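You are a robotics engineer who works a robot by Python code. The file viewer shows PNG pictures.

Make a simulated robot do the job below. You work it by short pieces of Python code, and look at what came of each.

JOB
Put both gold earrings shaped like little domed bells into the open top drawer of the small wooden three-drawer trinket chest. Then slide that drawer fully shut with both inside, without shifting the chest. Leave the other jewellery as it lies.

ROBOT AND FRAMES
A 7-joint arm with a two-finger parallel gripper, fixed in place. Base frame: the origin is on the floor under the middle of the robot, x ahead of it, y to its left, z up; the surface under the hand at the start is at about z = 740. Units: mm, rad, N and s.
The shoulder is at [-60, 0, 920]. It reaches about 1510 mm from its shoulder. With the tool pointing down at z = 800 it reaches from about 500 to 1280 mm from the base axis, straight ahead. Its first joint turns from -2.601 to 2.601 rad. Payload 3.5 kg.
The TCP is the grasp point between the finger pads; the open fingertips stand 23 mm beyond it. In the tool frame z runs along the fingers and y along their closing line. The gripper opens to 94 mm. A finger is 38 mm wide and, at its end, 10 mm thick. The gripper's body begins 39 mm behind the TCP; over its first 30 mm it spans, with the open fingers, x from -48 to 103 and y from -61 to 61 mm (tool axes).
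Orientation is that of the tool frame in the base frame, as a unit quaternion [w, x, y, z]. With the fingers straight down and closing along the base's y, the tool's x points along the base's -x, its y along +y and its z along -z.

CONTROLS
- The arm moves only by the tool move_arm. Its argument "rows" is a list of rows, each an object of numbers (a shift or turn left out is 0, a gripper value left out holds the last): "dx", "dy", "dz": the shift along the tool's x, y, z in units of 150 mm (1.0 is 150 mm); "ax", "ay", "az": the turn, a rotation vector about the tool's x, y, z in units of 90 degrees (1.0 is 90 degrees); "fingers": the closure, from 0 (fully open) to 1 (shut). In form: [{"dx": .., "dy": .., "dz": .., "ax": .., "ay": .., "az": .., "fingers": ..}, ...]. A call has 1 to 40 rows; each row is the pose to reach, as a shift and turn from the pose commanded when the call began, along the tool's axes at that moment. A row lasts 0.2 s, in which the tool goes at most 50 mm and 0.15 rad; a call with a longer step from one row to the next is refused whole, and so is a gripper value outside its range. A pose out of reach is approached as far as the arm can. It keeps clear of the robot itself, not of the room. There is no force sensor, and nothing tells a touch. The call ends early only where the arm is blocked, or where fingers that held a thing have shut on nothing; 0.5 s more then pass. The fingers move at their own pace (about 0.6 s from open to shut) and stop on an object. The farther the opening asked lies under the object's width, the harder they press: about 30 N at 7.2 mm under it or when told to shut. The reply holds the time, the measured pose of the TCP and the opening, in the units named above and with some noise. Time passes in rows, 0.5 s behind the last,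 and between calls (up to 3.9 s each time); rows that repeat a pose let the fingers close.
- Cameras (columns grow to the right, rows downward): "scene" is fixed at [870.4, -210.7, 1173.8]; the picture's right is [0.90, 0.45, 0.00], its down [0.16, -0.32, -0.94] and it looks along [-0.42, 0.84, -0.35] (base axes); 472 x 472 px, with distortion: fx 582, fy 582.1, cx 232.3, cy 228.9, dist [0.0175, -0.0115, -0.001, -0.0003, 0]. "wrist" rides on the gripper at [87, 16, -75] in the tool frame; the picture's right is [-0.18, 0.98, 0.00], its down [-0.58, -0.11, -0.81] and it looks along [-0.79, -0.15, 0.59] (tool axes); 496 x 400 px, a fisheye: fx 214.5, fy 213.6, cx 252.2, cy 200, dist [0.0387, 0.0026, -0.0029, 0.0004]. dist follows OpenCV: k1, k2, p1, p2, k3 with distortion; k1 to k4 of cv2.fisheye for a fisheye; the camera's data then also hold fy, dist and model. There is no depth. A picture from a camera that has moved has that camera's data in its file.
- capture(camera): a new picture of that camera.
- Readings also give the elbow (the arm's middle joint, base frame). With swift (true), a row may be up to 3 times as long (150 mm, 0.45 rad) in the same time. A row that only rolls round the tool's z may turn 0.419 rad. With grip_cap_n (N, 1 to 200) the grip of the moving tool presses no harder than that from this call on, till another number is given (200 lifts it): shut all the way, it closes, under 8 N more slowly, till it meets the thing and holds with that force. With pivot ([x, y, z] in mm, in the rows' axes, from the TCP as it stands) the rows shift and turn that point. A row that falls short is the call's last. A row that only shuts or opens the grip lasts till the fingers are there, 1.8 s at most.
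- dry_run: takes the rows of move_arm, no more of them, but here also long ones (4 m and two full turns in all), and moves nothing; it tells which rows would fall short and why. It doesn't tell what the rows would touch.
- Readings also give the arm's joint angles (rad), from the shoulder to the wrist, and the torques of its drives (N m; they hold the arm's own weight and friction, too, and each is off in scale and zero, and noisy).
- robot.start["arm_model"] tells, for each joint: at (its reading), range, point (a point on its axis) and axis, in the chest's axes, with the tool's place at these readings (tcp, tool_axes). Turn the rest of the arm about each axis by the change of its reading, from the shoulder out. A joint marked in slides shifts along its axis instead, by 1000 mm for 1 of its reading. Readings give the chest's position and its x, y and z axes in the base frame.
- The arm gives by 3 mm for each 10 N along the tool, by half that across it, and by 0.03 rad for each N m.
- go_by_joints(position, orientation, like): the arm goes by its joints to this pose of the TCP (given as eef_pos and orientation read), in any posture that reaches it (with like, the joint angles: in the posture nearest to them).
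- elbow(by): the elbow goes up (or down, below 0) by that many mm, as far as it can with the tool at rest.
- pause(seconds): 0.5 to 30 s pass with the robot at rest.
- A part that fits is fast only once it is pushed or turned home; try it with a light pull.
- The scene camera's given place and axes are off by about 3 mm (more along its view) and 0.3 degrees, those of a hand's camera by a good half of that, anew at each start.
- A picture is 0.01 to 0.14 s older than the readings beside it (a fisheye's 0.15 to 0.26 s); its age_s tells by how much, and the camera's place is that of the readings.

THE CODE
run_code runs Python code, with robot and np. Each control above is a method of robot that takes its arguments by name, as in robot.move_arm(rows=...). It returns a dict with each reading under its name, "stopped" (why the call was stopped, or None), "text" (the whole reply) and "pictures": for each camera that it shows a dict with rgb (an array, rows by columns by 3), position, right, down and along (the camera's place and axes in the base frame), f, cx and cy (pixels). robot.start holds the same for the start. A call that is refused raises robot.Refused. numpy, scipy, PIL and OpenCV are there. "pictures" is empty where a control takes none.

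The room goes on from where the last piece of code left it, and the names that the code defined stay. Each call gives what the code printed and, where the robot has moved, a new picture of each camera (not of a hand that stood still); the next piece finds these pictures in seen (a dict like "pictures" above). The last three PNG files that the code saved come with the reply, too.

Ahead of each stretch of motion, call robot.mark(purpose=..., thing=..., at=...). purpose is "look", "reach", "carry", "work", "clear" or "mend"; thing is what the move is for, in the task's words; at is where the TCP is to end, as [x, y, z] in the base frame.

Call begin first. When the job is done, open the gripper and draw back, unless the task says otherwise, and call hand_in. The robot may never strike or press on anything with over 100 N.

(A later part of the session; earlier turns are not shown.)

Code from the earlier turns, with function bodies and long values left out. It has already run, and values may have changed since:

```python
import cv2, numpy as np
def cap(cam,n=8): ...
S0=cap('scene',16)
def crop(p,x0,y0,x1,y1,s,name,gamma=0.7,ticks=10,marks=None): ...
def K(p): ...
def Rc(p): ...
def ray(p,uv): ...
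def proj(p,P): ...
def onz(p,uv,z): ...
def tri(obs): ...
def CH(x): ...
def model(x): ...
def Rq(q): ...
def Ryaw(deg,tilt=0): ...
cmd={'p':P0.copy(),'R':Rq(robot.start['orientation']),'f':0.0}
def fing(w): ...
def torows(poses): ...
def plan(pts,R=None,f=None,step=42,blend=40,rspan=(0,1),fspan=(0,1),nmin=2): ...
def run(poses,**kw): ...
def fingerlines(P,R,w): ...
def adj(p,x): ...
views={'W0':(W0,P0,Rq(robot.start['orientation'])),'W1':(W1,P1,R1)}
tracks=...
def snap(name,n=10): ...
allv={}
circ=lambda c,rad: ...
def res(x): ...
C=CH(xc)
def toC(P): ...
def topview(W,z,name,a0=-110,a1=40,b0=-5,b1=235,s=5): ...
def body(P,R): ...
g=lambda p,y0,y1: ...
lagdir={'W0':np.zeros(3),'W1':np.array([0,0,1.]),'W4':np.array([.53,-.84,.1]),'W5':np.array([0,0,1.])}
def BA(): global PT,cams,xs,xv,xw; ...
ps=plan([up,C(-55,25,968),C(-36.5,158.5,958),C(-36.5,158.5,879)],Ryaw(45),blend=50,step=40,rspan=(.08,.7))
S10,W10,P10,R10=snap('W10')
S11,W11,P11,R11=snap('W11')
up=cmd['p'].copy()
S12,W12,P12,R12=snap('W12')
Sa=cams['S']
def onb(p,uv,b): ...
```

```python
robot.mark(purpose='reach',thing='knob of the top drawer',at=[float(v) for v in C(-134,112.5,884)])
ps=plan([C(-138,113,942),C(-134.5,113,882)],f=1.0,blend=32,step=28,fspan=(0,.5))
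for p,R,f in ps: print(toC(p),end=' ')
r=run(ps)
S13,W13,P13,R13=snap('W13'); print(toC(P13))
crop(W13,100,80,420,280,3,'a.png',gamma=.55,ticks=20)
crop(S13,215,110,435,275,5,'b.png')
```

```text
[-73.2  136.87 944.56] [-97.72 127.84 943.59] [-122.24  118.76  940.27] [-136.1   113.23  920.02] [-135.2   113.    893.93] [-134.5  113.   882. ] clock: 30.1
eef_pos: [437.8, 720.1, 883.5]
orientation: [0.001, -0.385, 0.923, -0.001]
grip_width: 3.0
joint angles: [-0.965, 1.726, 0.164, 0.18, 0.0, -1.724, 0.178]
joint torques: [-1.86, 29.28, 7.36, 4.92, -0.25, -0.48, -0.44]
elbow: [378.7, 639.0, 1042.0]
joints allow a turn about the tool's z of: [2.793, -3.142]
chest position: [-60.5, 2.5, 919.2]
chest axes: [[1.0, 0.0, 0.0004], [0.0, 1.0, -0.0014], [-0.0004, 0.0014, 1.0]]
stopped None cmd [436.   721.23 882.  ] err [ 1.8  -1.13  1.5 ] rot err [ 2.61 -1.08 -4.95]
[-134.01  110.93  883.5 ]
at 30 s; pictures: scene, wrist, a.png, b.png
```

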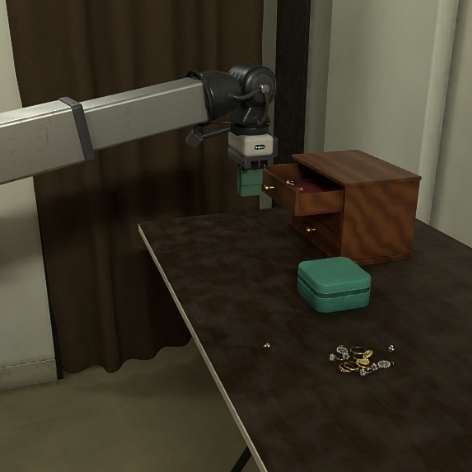

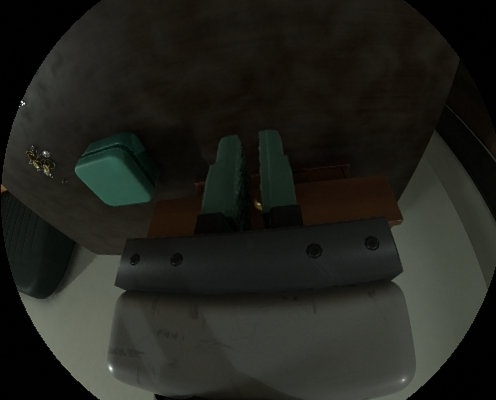

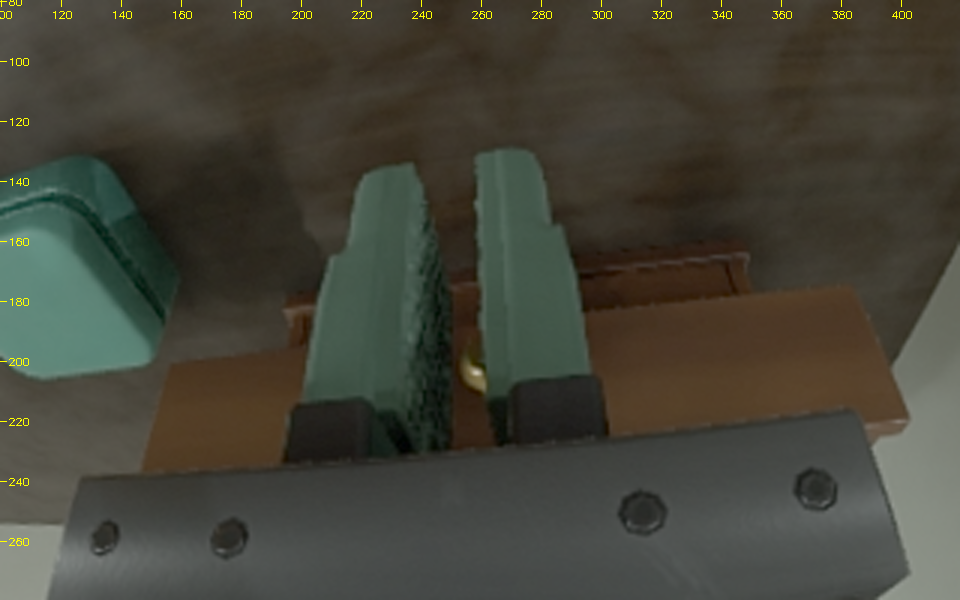

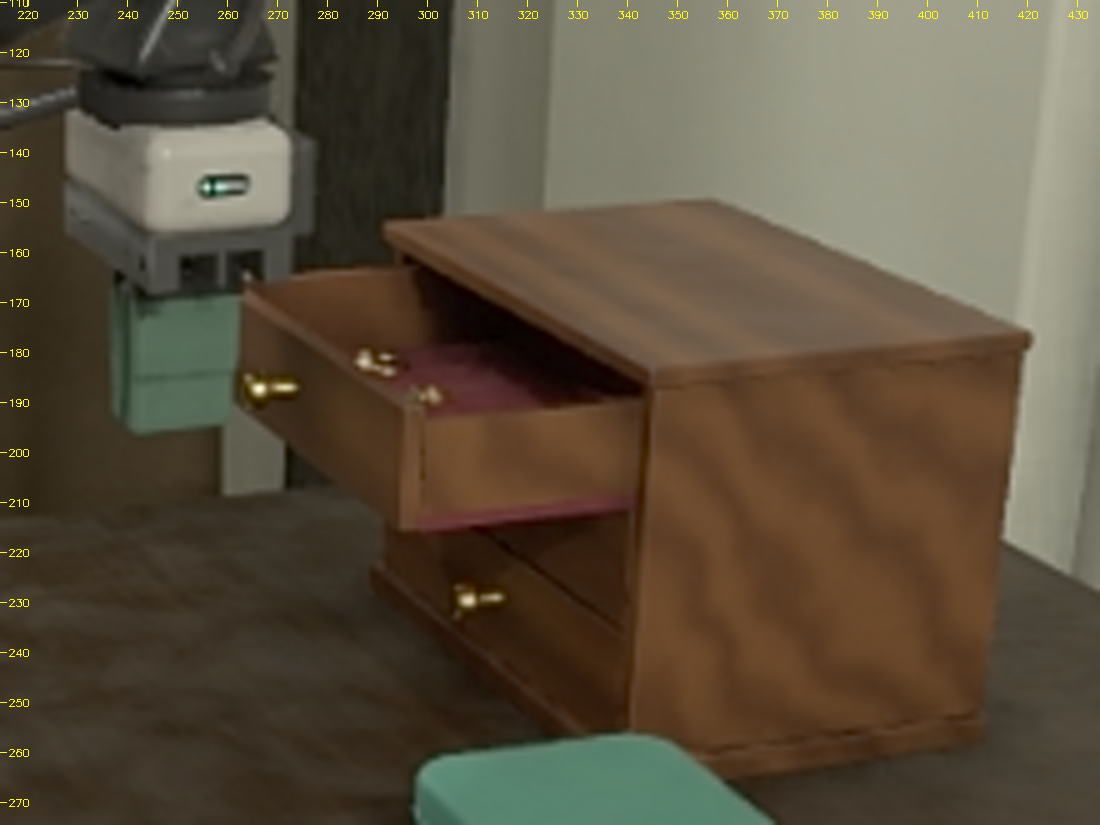

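```python
robot.mark(purpose='work',thing='top drawer of the trinket chest',at=[float(v) for v in C(-35,113.3,884)])
r=run(plan([C(-41,114.7,882)],step=10))
S14,W14,P14,R14=snap('W14',16); print(toC(P14))
crop(W14,100,80,420,280,3,'a.png',gamma=.55,ticks=20)
crop(S14,270,130,430,275,7,'b.png')
def shift(A,B,x0,y0,x1,y1,m=4):
    u=lambda a:cv2.resize(a.mean(2).astype(np.float32),None,fx=16,fy=16,interpolation=cv2.INTER_CUBIC)
    c=cv2.matchTemplate(u(B['rgb'][y0-m:y1+m,x0-m:x1+m]),u(A['rgb'][y0:y1,x0:x1]),cv2.TM_CCOEFF_NORMED); _,v,_,l=cv2.minMaxLoc(c); return l[0]/16-m,l[1]/16-m,round(v,3)
print(shift(S0,S14,400,162,428,200),shift(S0,S14,302,223,319,236))
```

```text
clock: 33.1
eef_pos: [502.1, 787.2, 884.6]
orientation: [0.0, -0.384, 0.923, 0.002]
grip_width: 0.0
joint angles: [-0.949, 1.714, 0.209, 0.225, 0.002, -1.71, 0.161]
joint torques: [-1.56, 31.51, 6.81, 3.6, -0.28, -0.12, -0.38]
elbow: [441.0, 705.0, 1043.3]
joints allow a turn about the tool's z of: [2.793, -3.142]
chest position: [-60.4, 2.6, 919.2]
chest axes: [[1.0, 0.0, 0.0004], [0.0, 1.0, -0.0015], [-0.0004, 0.0015, 1.0]]
stopped None cmd [501.45 788.02 882.  ] err [ 0.65 -0.82  2.6 ] rot err [-3.7  -1.53 -3.11]
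[-41.11 113.66 884.6 ]
(0.0, 0.0, 1.0) (0.0, -0.0625, 0.985)
at 33 s; pictures: scene, wrist, a.png, b.png
```

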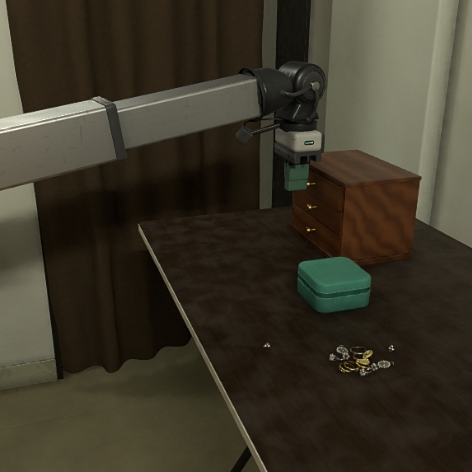

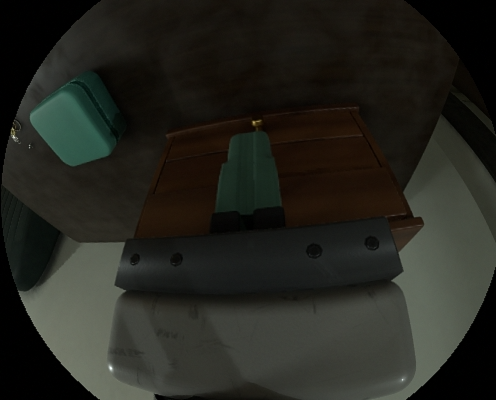

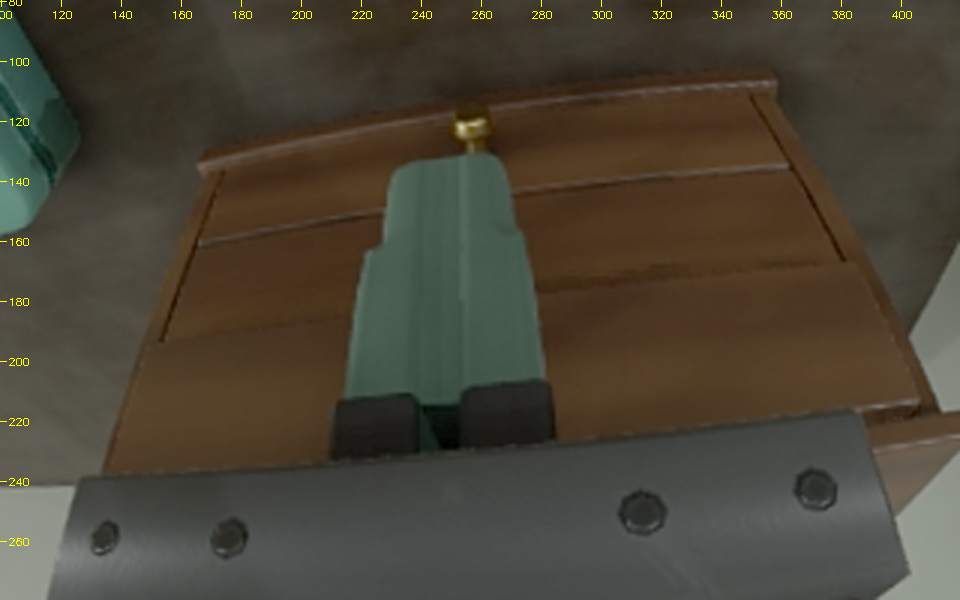

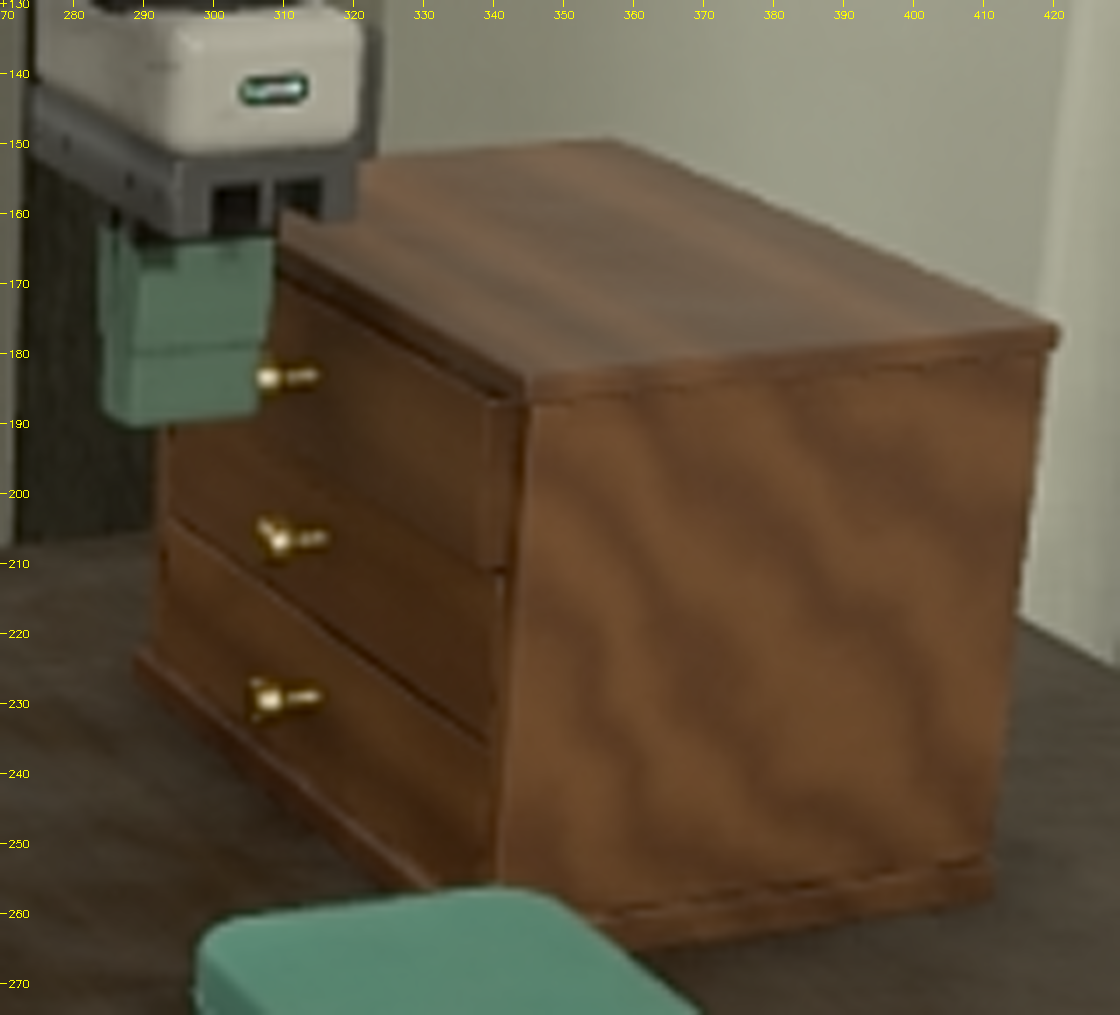

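```python
def knobs(S,guess=[(307.7,183.3),(309.5,206.5),(308,229.4)]):
    out=[]
    g=S['rgb'][...,:2].mean(2)
    for u,v in guess:
        x0,y0=int(round(u))-2,int(round(v))-2
        a=g[y0:y0+5,x0:x0+5]; j,i=np.unravel_index(a.argmax(),a.shape); X,Y=x0+i,y0+j
        w=np.clip(g[Y-1:Y+2,X-2:X+3]-90,0,None); cu=(w.sum(0)@np.arange(X-2,X+3))/w.sum(); cv=(w.sum(1)@np.arange(Y-1,Y+2))/w.sum()
        out.append(onb(cams['S'],(cu,cv),112.5)); print((round(cu,2),round(cv,2)),out[-1])
    return out
k=knobs(S14); print(S14['age_s'])
crop(S14,298,172,352,240,14,'b.png',ticks=5)
crop(W14,350,130,440,240,9,'a.png',gamma=.5)
print(toC(onz(W14,(405.5,213.5),892.5)),toC(onz(W14,(362.5,135),800)),toC(onz(W14,(423,223),901)))
```

```text
(np.float64(307.74), np.float64(183.41)) [-15.6  112.5  871.93]
(np.float64(309.44), np.float64(206.63)) [ -9.47 112.5  825.01]
(np.float64(308.14), np.float64(229.51)) [ -9.66 112.5  777.95]
0.058
[ -8.03 209.82 892.5 ] [ -0.71 210.82 800.  ] [ -6.86 221.46 901.  ]
at 33 s; pictures: b.png, a.png
```

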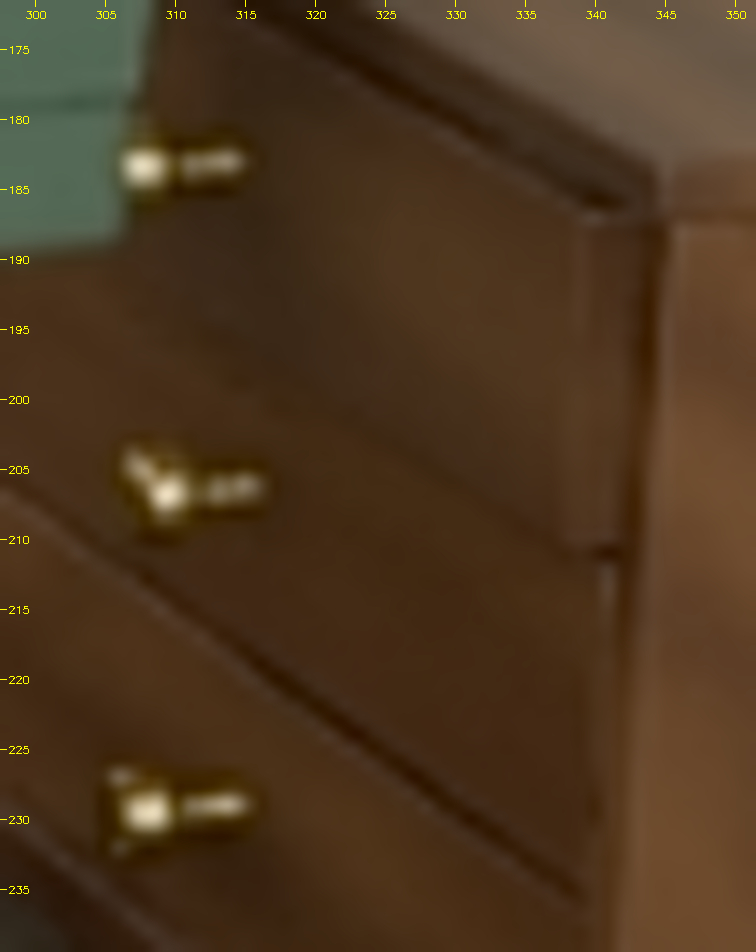

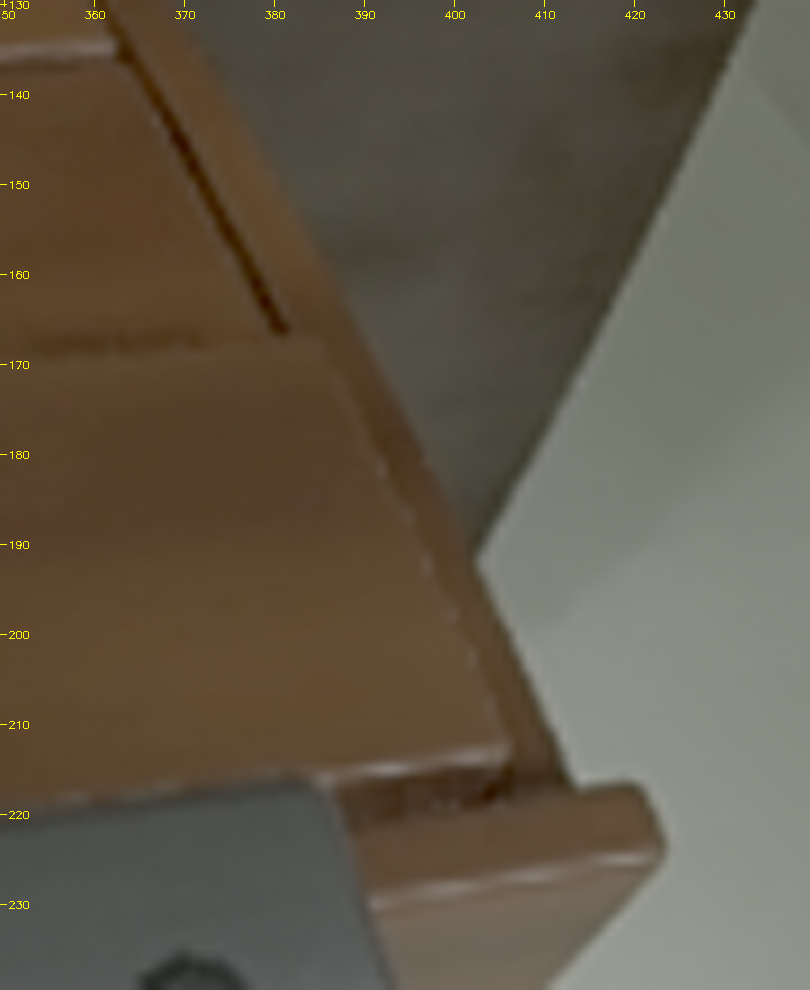

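```python
r=run(plan([C(-34.7,114.75,882)],step=2.5))
S15,W15,P15,R15=snap('W15',16); print(toC(P15))
k=knobs(S15,[(310.7,183.2),(309.5,206.5),(308,229.4)])
print(shift(S0,S15,400,162,428,200),shift(S0,S15,302,223,319,236))
crop(S15,298,172,352,240,14,'b.png',ticks=5)
crop(W15,120,90,440,250,3,'a.png',gamma=.5,ticks=20)
```

```text
clock: 34.0
eef_pos: [506.2, 792.1, 884.6]
orientation: [0.0, -0.384, 0.923, 0.002]
grip_width: 0.0
joint angles: [-0.948, 1.712, 0.213, 0.229, 0.002, -1.71, 0.161]
joint torques: [-0.91, 33.76, 8.76, 5.64, -0.26, 0.31, -0.48]
elbow: [449.0, 712.1, 1044.4]
joints allow a turn about the tool's z of: [2.793, -3.142]
chest position: [-60.5, 2.6, 919.2]
chest axes: [[1.0, 0.0, 0.0004], [0.0, 1.0, -0.0015], [-0.0004, 0.0015, 1.0]]
stopped None cmd [505.91 792.48 882.  ] err [ 0.29 -0.38  2.6 ] rot err [-3.7  -1.53 -3.11]
[-34.76 114.28 884.6 ]
(np.float64(310.61), np.float64(183.21)) [ -9.64 112.5  871.81]
(np.float64(309.45), np.float64(206.64)) [ -9.45 112.5  825.  ]
(np.float64(308.15), np.float64(229.5)) [ -9.64 112.5  777.96]
(0.0, 0.0, 1.0) (0.0, -0.0625, 0.985)
at 34 s; pictures: scene, wrist, b.png, a.png
```

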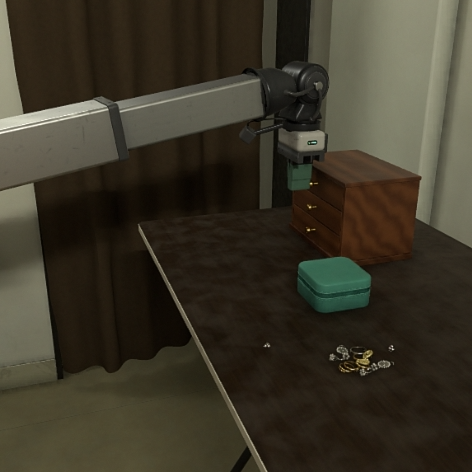

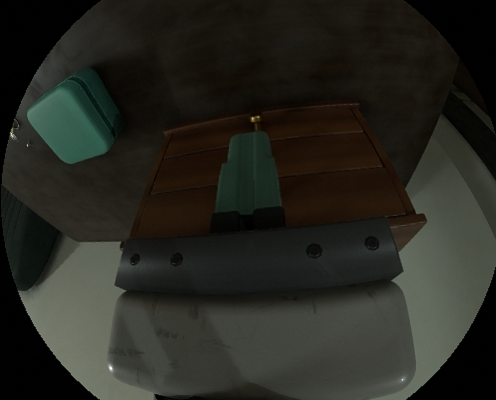

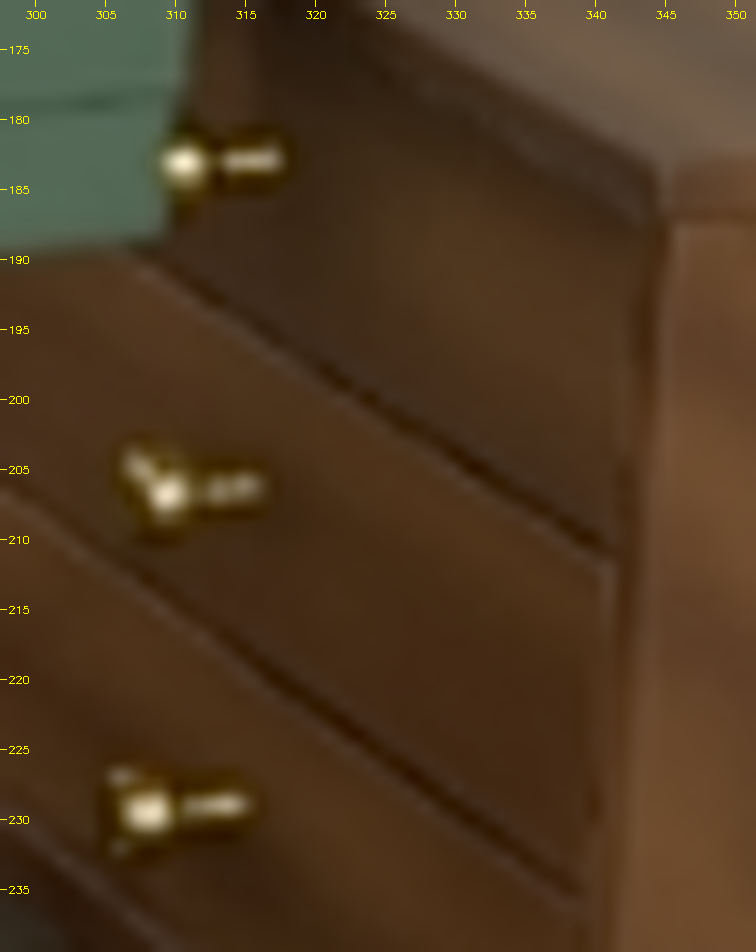

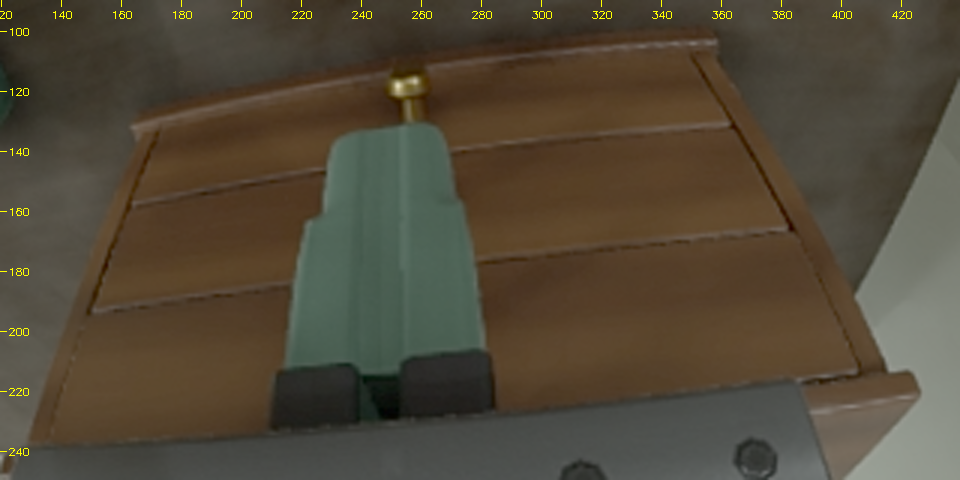

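```python
end=C(-150,113,1000)
robot.mark(purpose='clear',thing='top drawer of the trinket chest',at=[float(v) for v in end])
r=run(plan([C(-95,114.2,882),end],f=0.0,blend=35,step=35,fspan=(.2,.8)))
S16,W16,P16,R16=snap('W16',16)
k=knobs(S16,[(310.7,183.2),(309.5,206.5),(308,229.4)])
print('chest',shift(S0,S16,400,162,428,200),shift(S0,S16,302,223,319,236),'teal',shift(S0,S16,295,255,375,315),'heap',shift(S0,S16,325,340,400,378),'stud',shift(S0,S16,260,343,271,351))
crop(S16,235,135,435,440,3,'b.png',ticks=20)
crop(W16,100,80,420,260,3,'a.png',gamma=.55,ticks=20)
```

```text
clock: 35.9
eef_pos: [426.0, 710.1, 1002.3]
orientation: [0.002, -0.384, 0.924, 0.0]
grip_width: 93.9
joint angles: [-0.97, 1.861, 0.171, 0.185, -0.002, -1.857, 0.18]
joint torques: [-2.01, 28.22, 12.63, 7.68, -0.16, -0.13, -0.39]
elbow: [370.3, 628.5, 1147.3]
joints allow a turn about the tool's z of: [2.793, -3.142]
chest position: [-60.5, 2.5, 919.2]
chest axes: [[1.0, 0.0, 0.0004], [0.0, 1.0, -0.0014], [-0.0004, 0.0014, 1.0]]
stopped None cmd [ 424.95  710.36 1000.  ] err [ 1.05 -0.26  2.3 ] rot err [ 1.53 -3.69 -2.34]
(np.float64(310.58), np.float64(183.15)) [ -9.7  112.5  871.94]
(np.float64(309.43), np.float64(206.62)) [ -9.51 112.5  825.04]
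(np.float64(308.15), np.float64(229.5)) [ -9.63 112.5  777.96]
chest (0.0, 0.0, 1.0) (0.0, -0.0625, 0.982) teal (-0.0625, 0.0, 0.996) heap (0.0, 0.0, 0.995) stud (0.0, 0.0, 0.999)
at 36 s; pictures: scene, wrist, b.png, a.png
```

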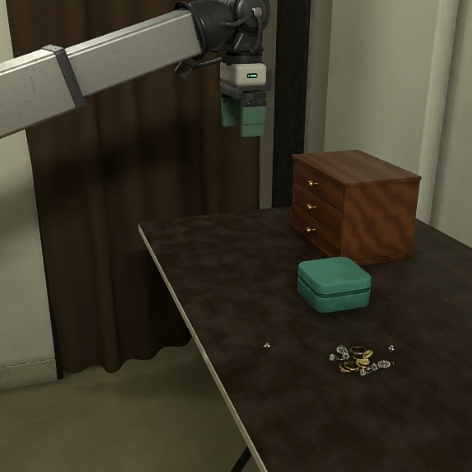

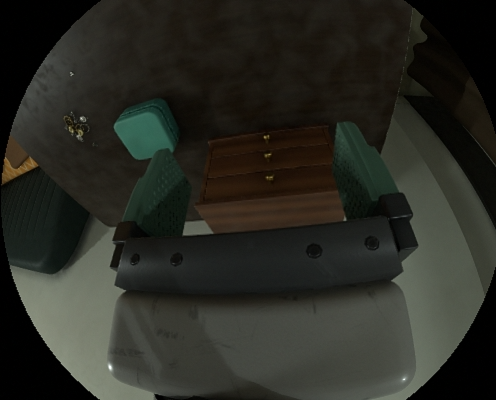

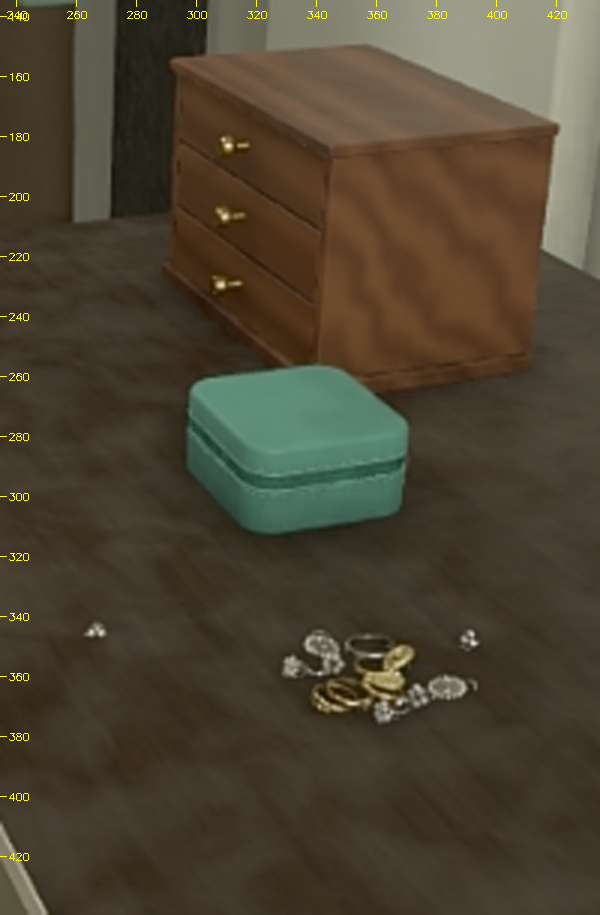

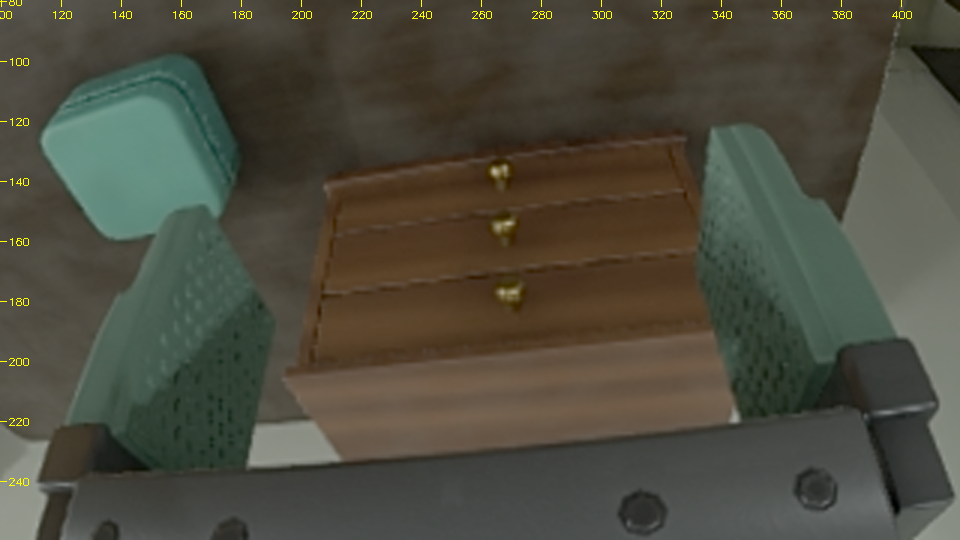

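Request:
hand_in()

```text
Handed in.
```

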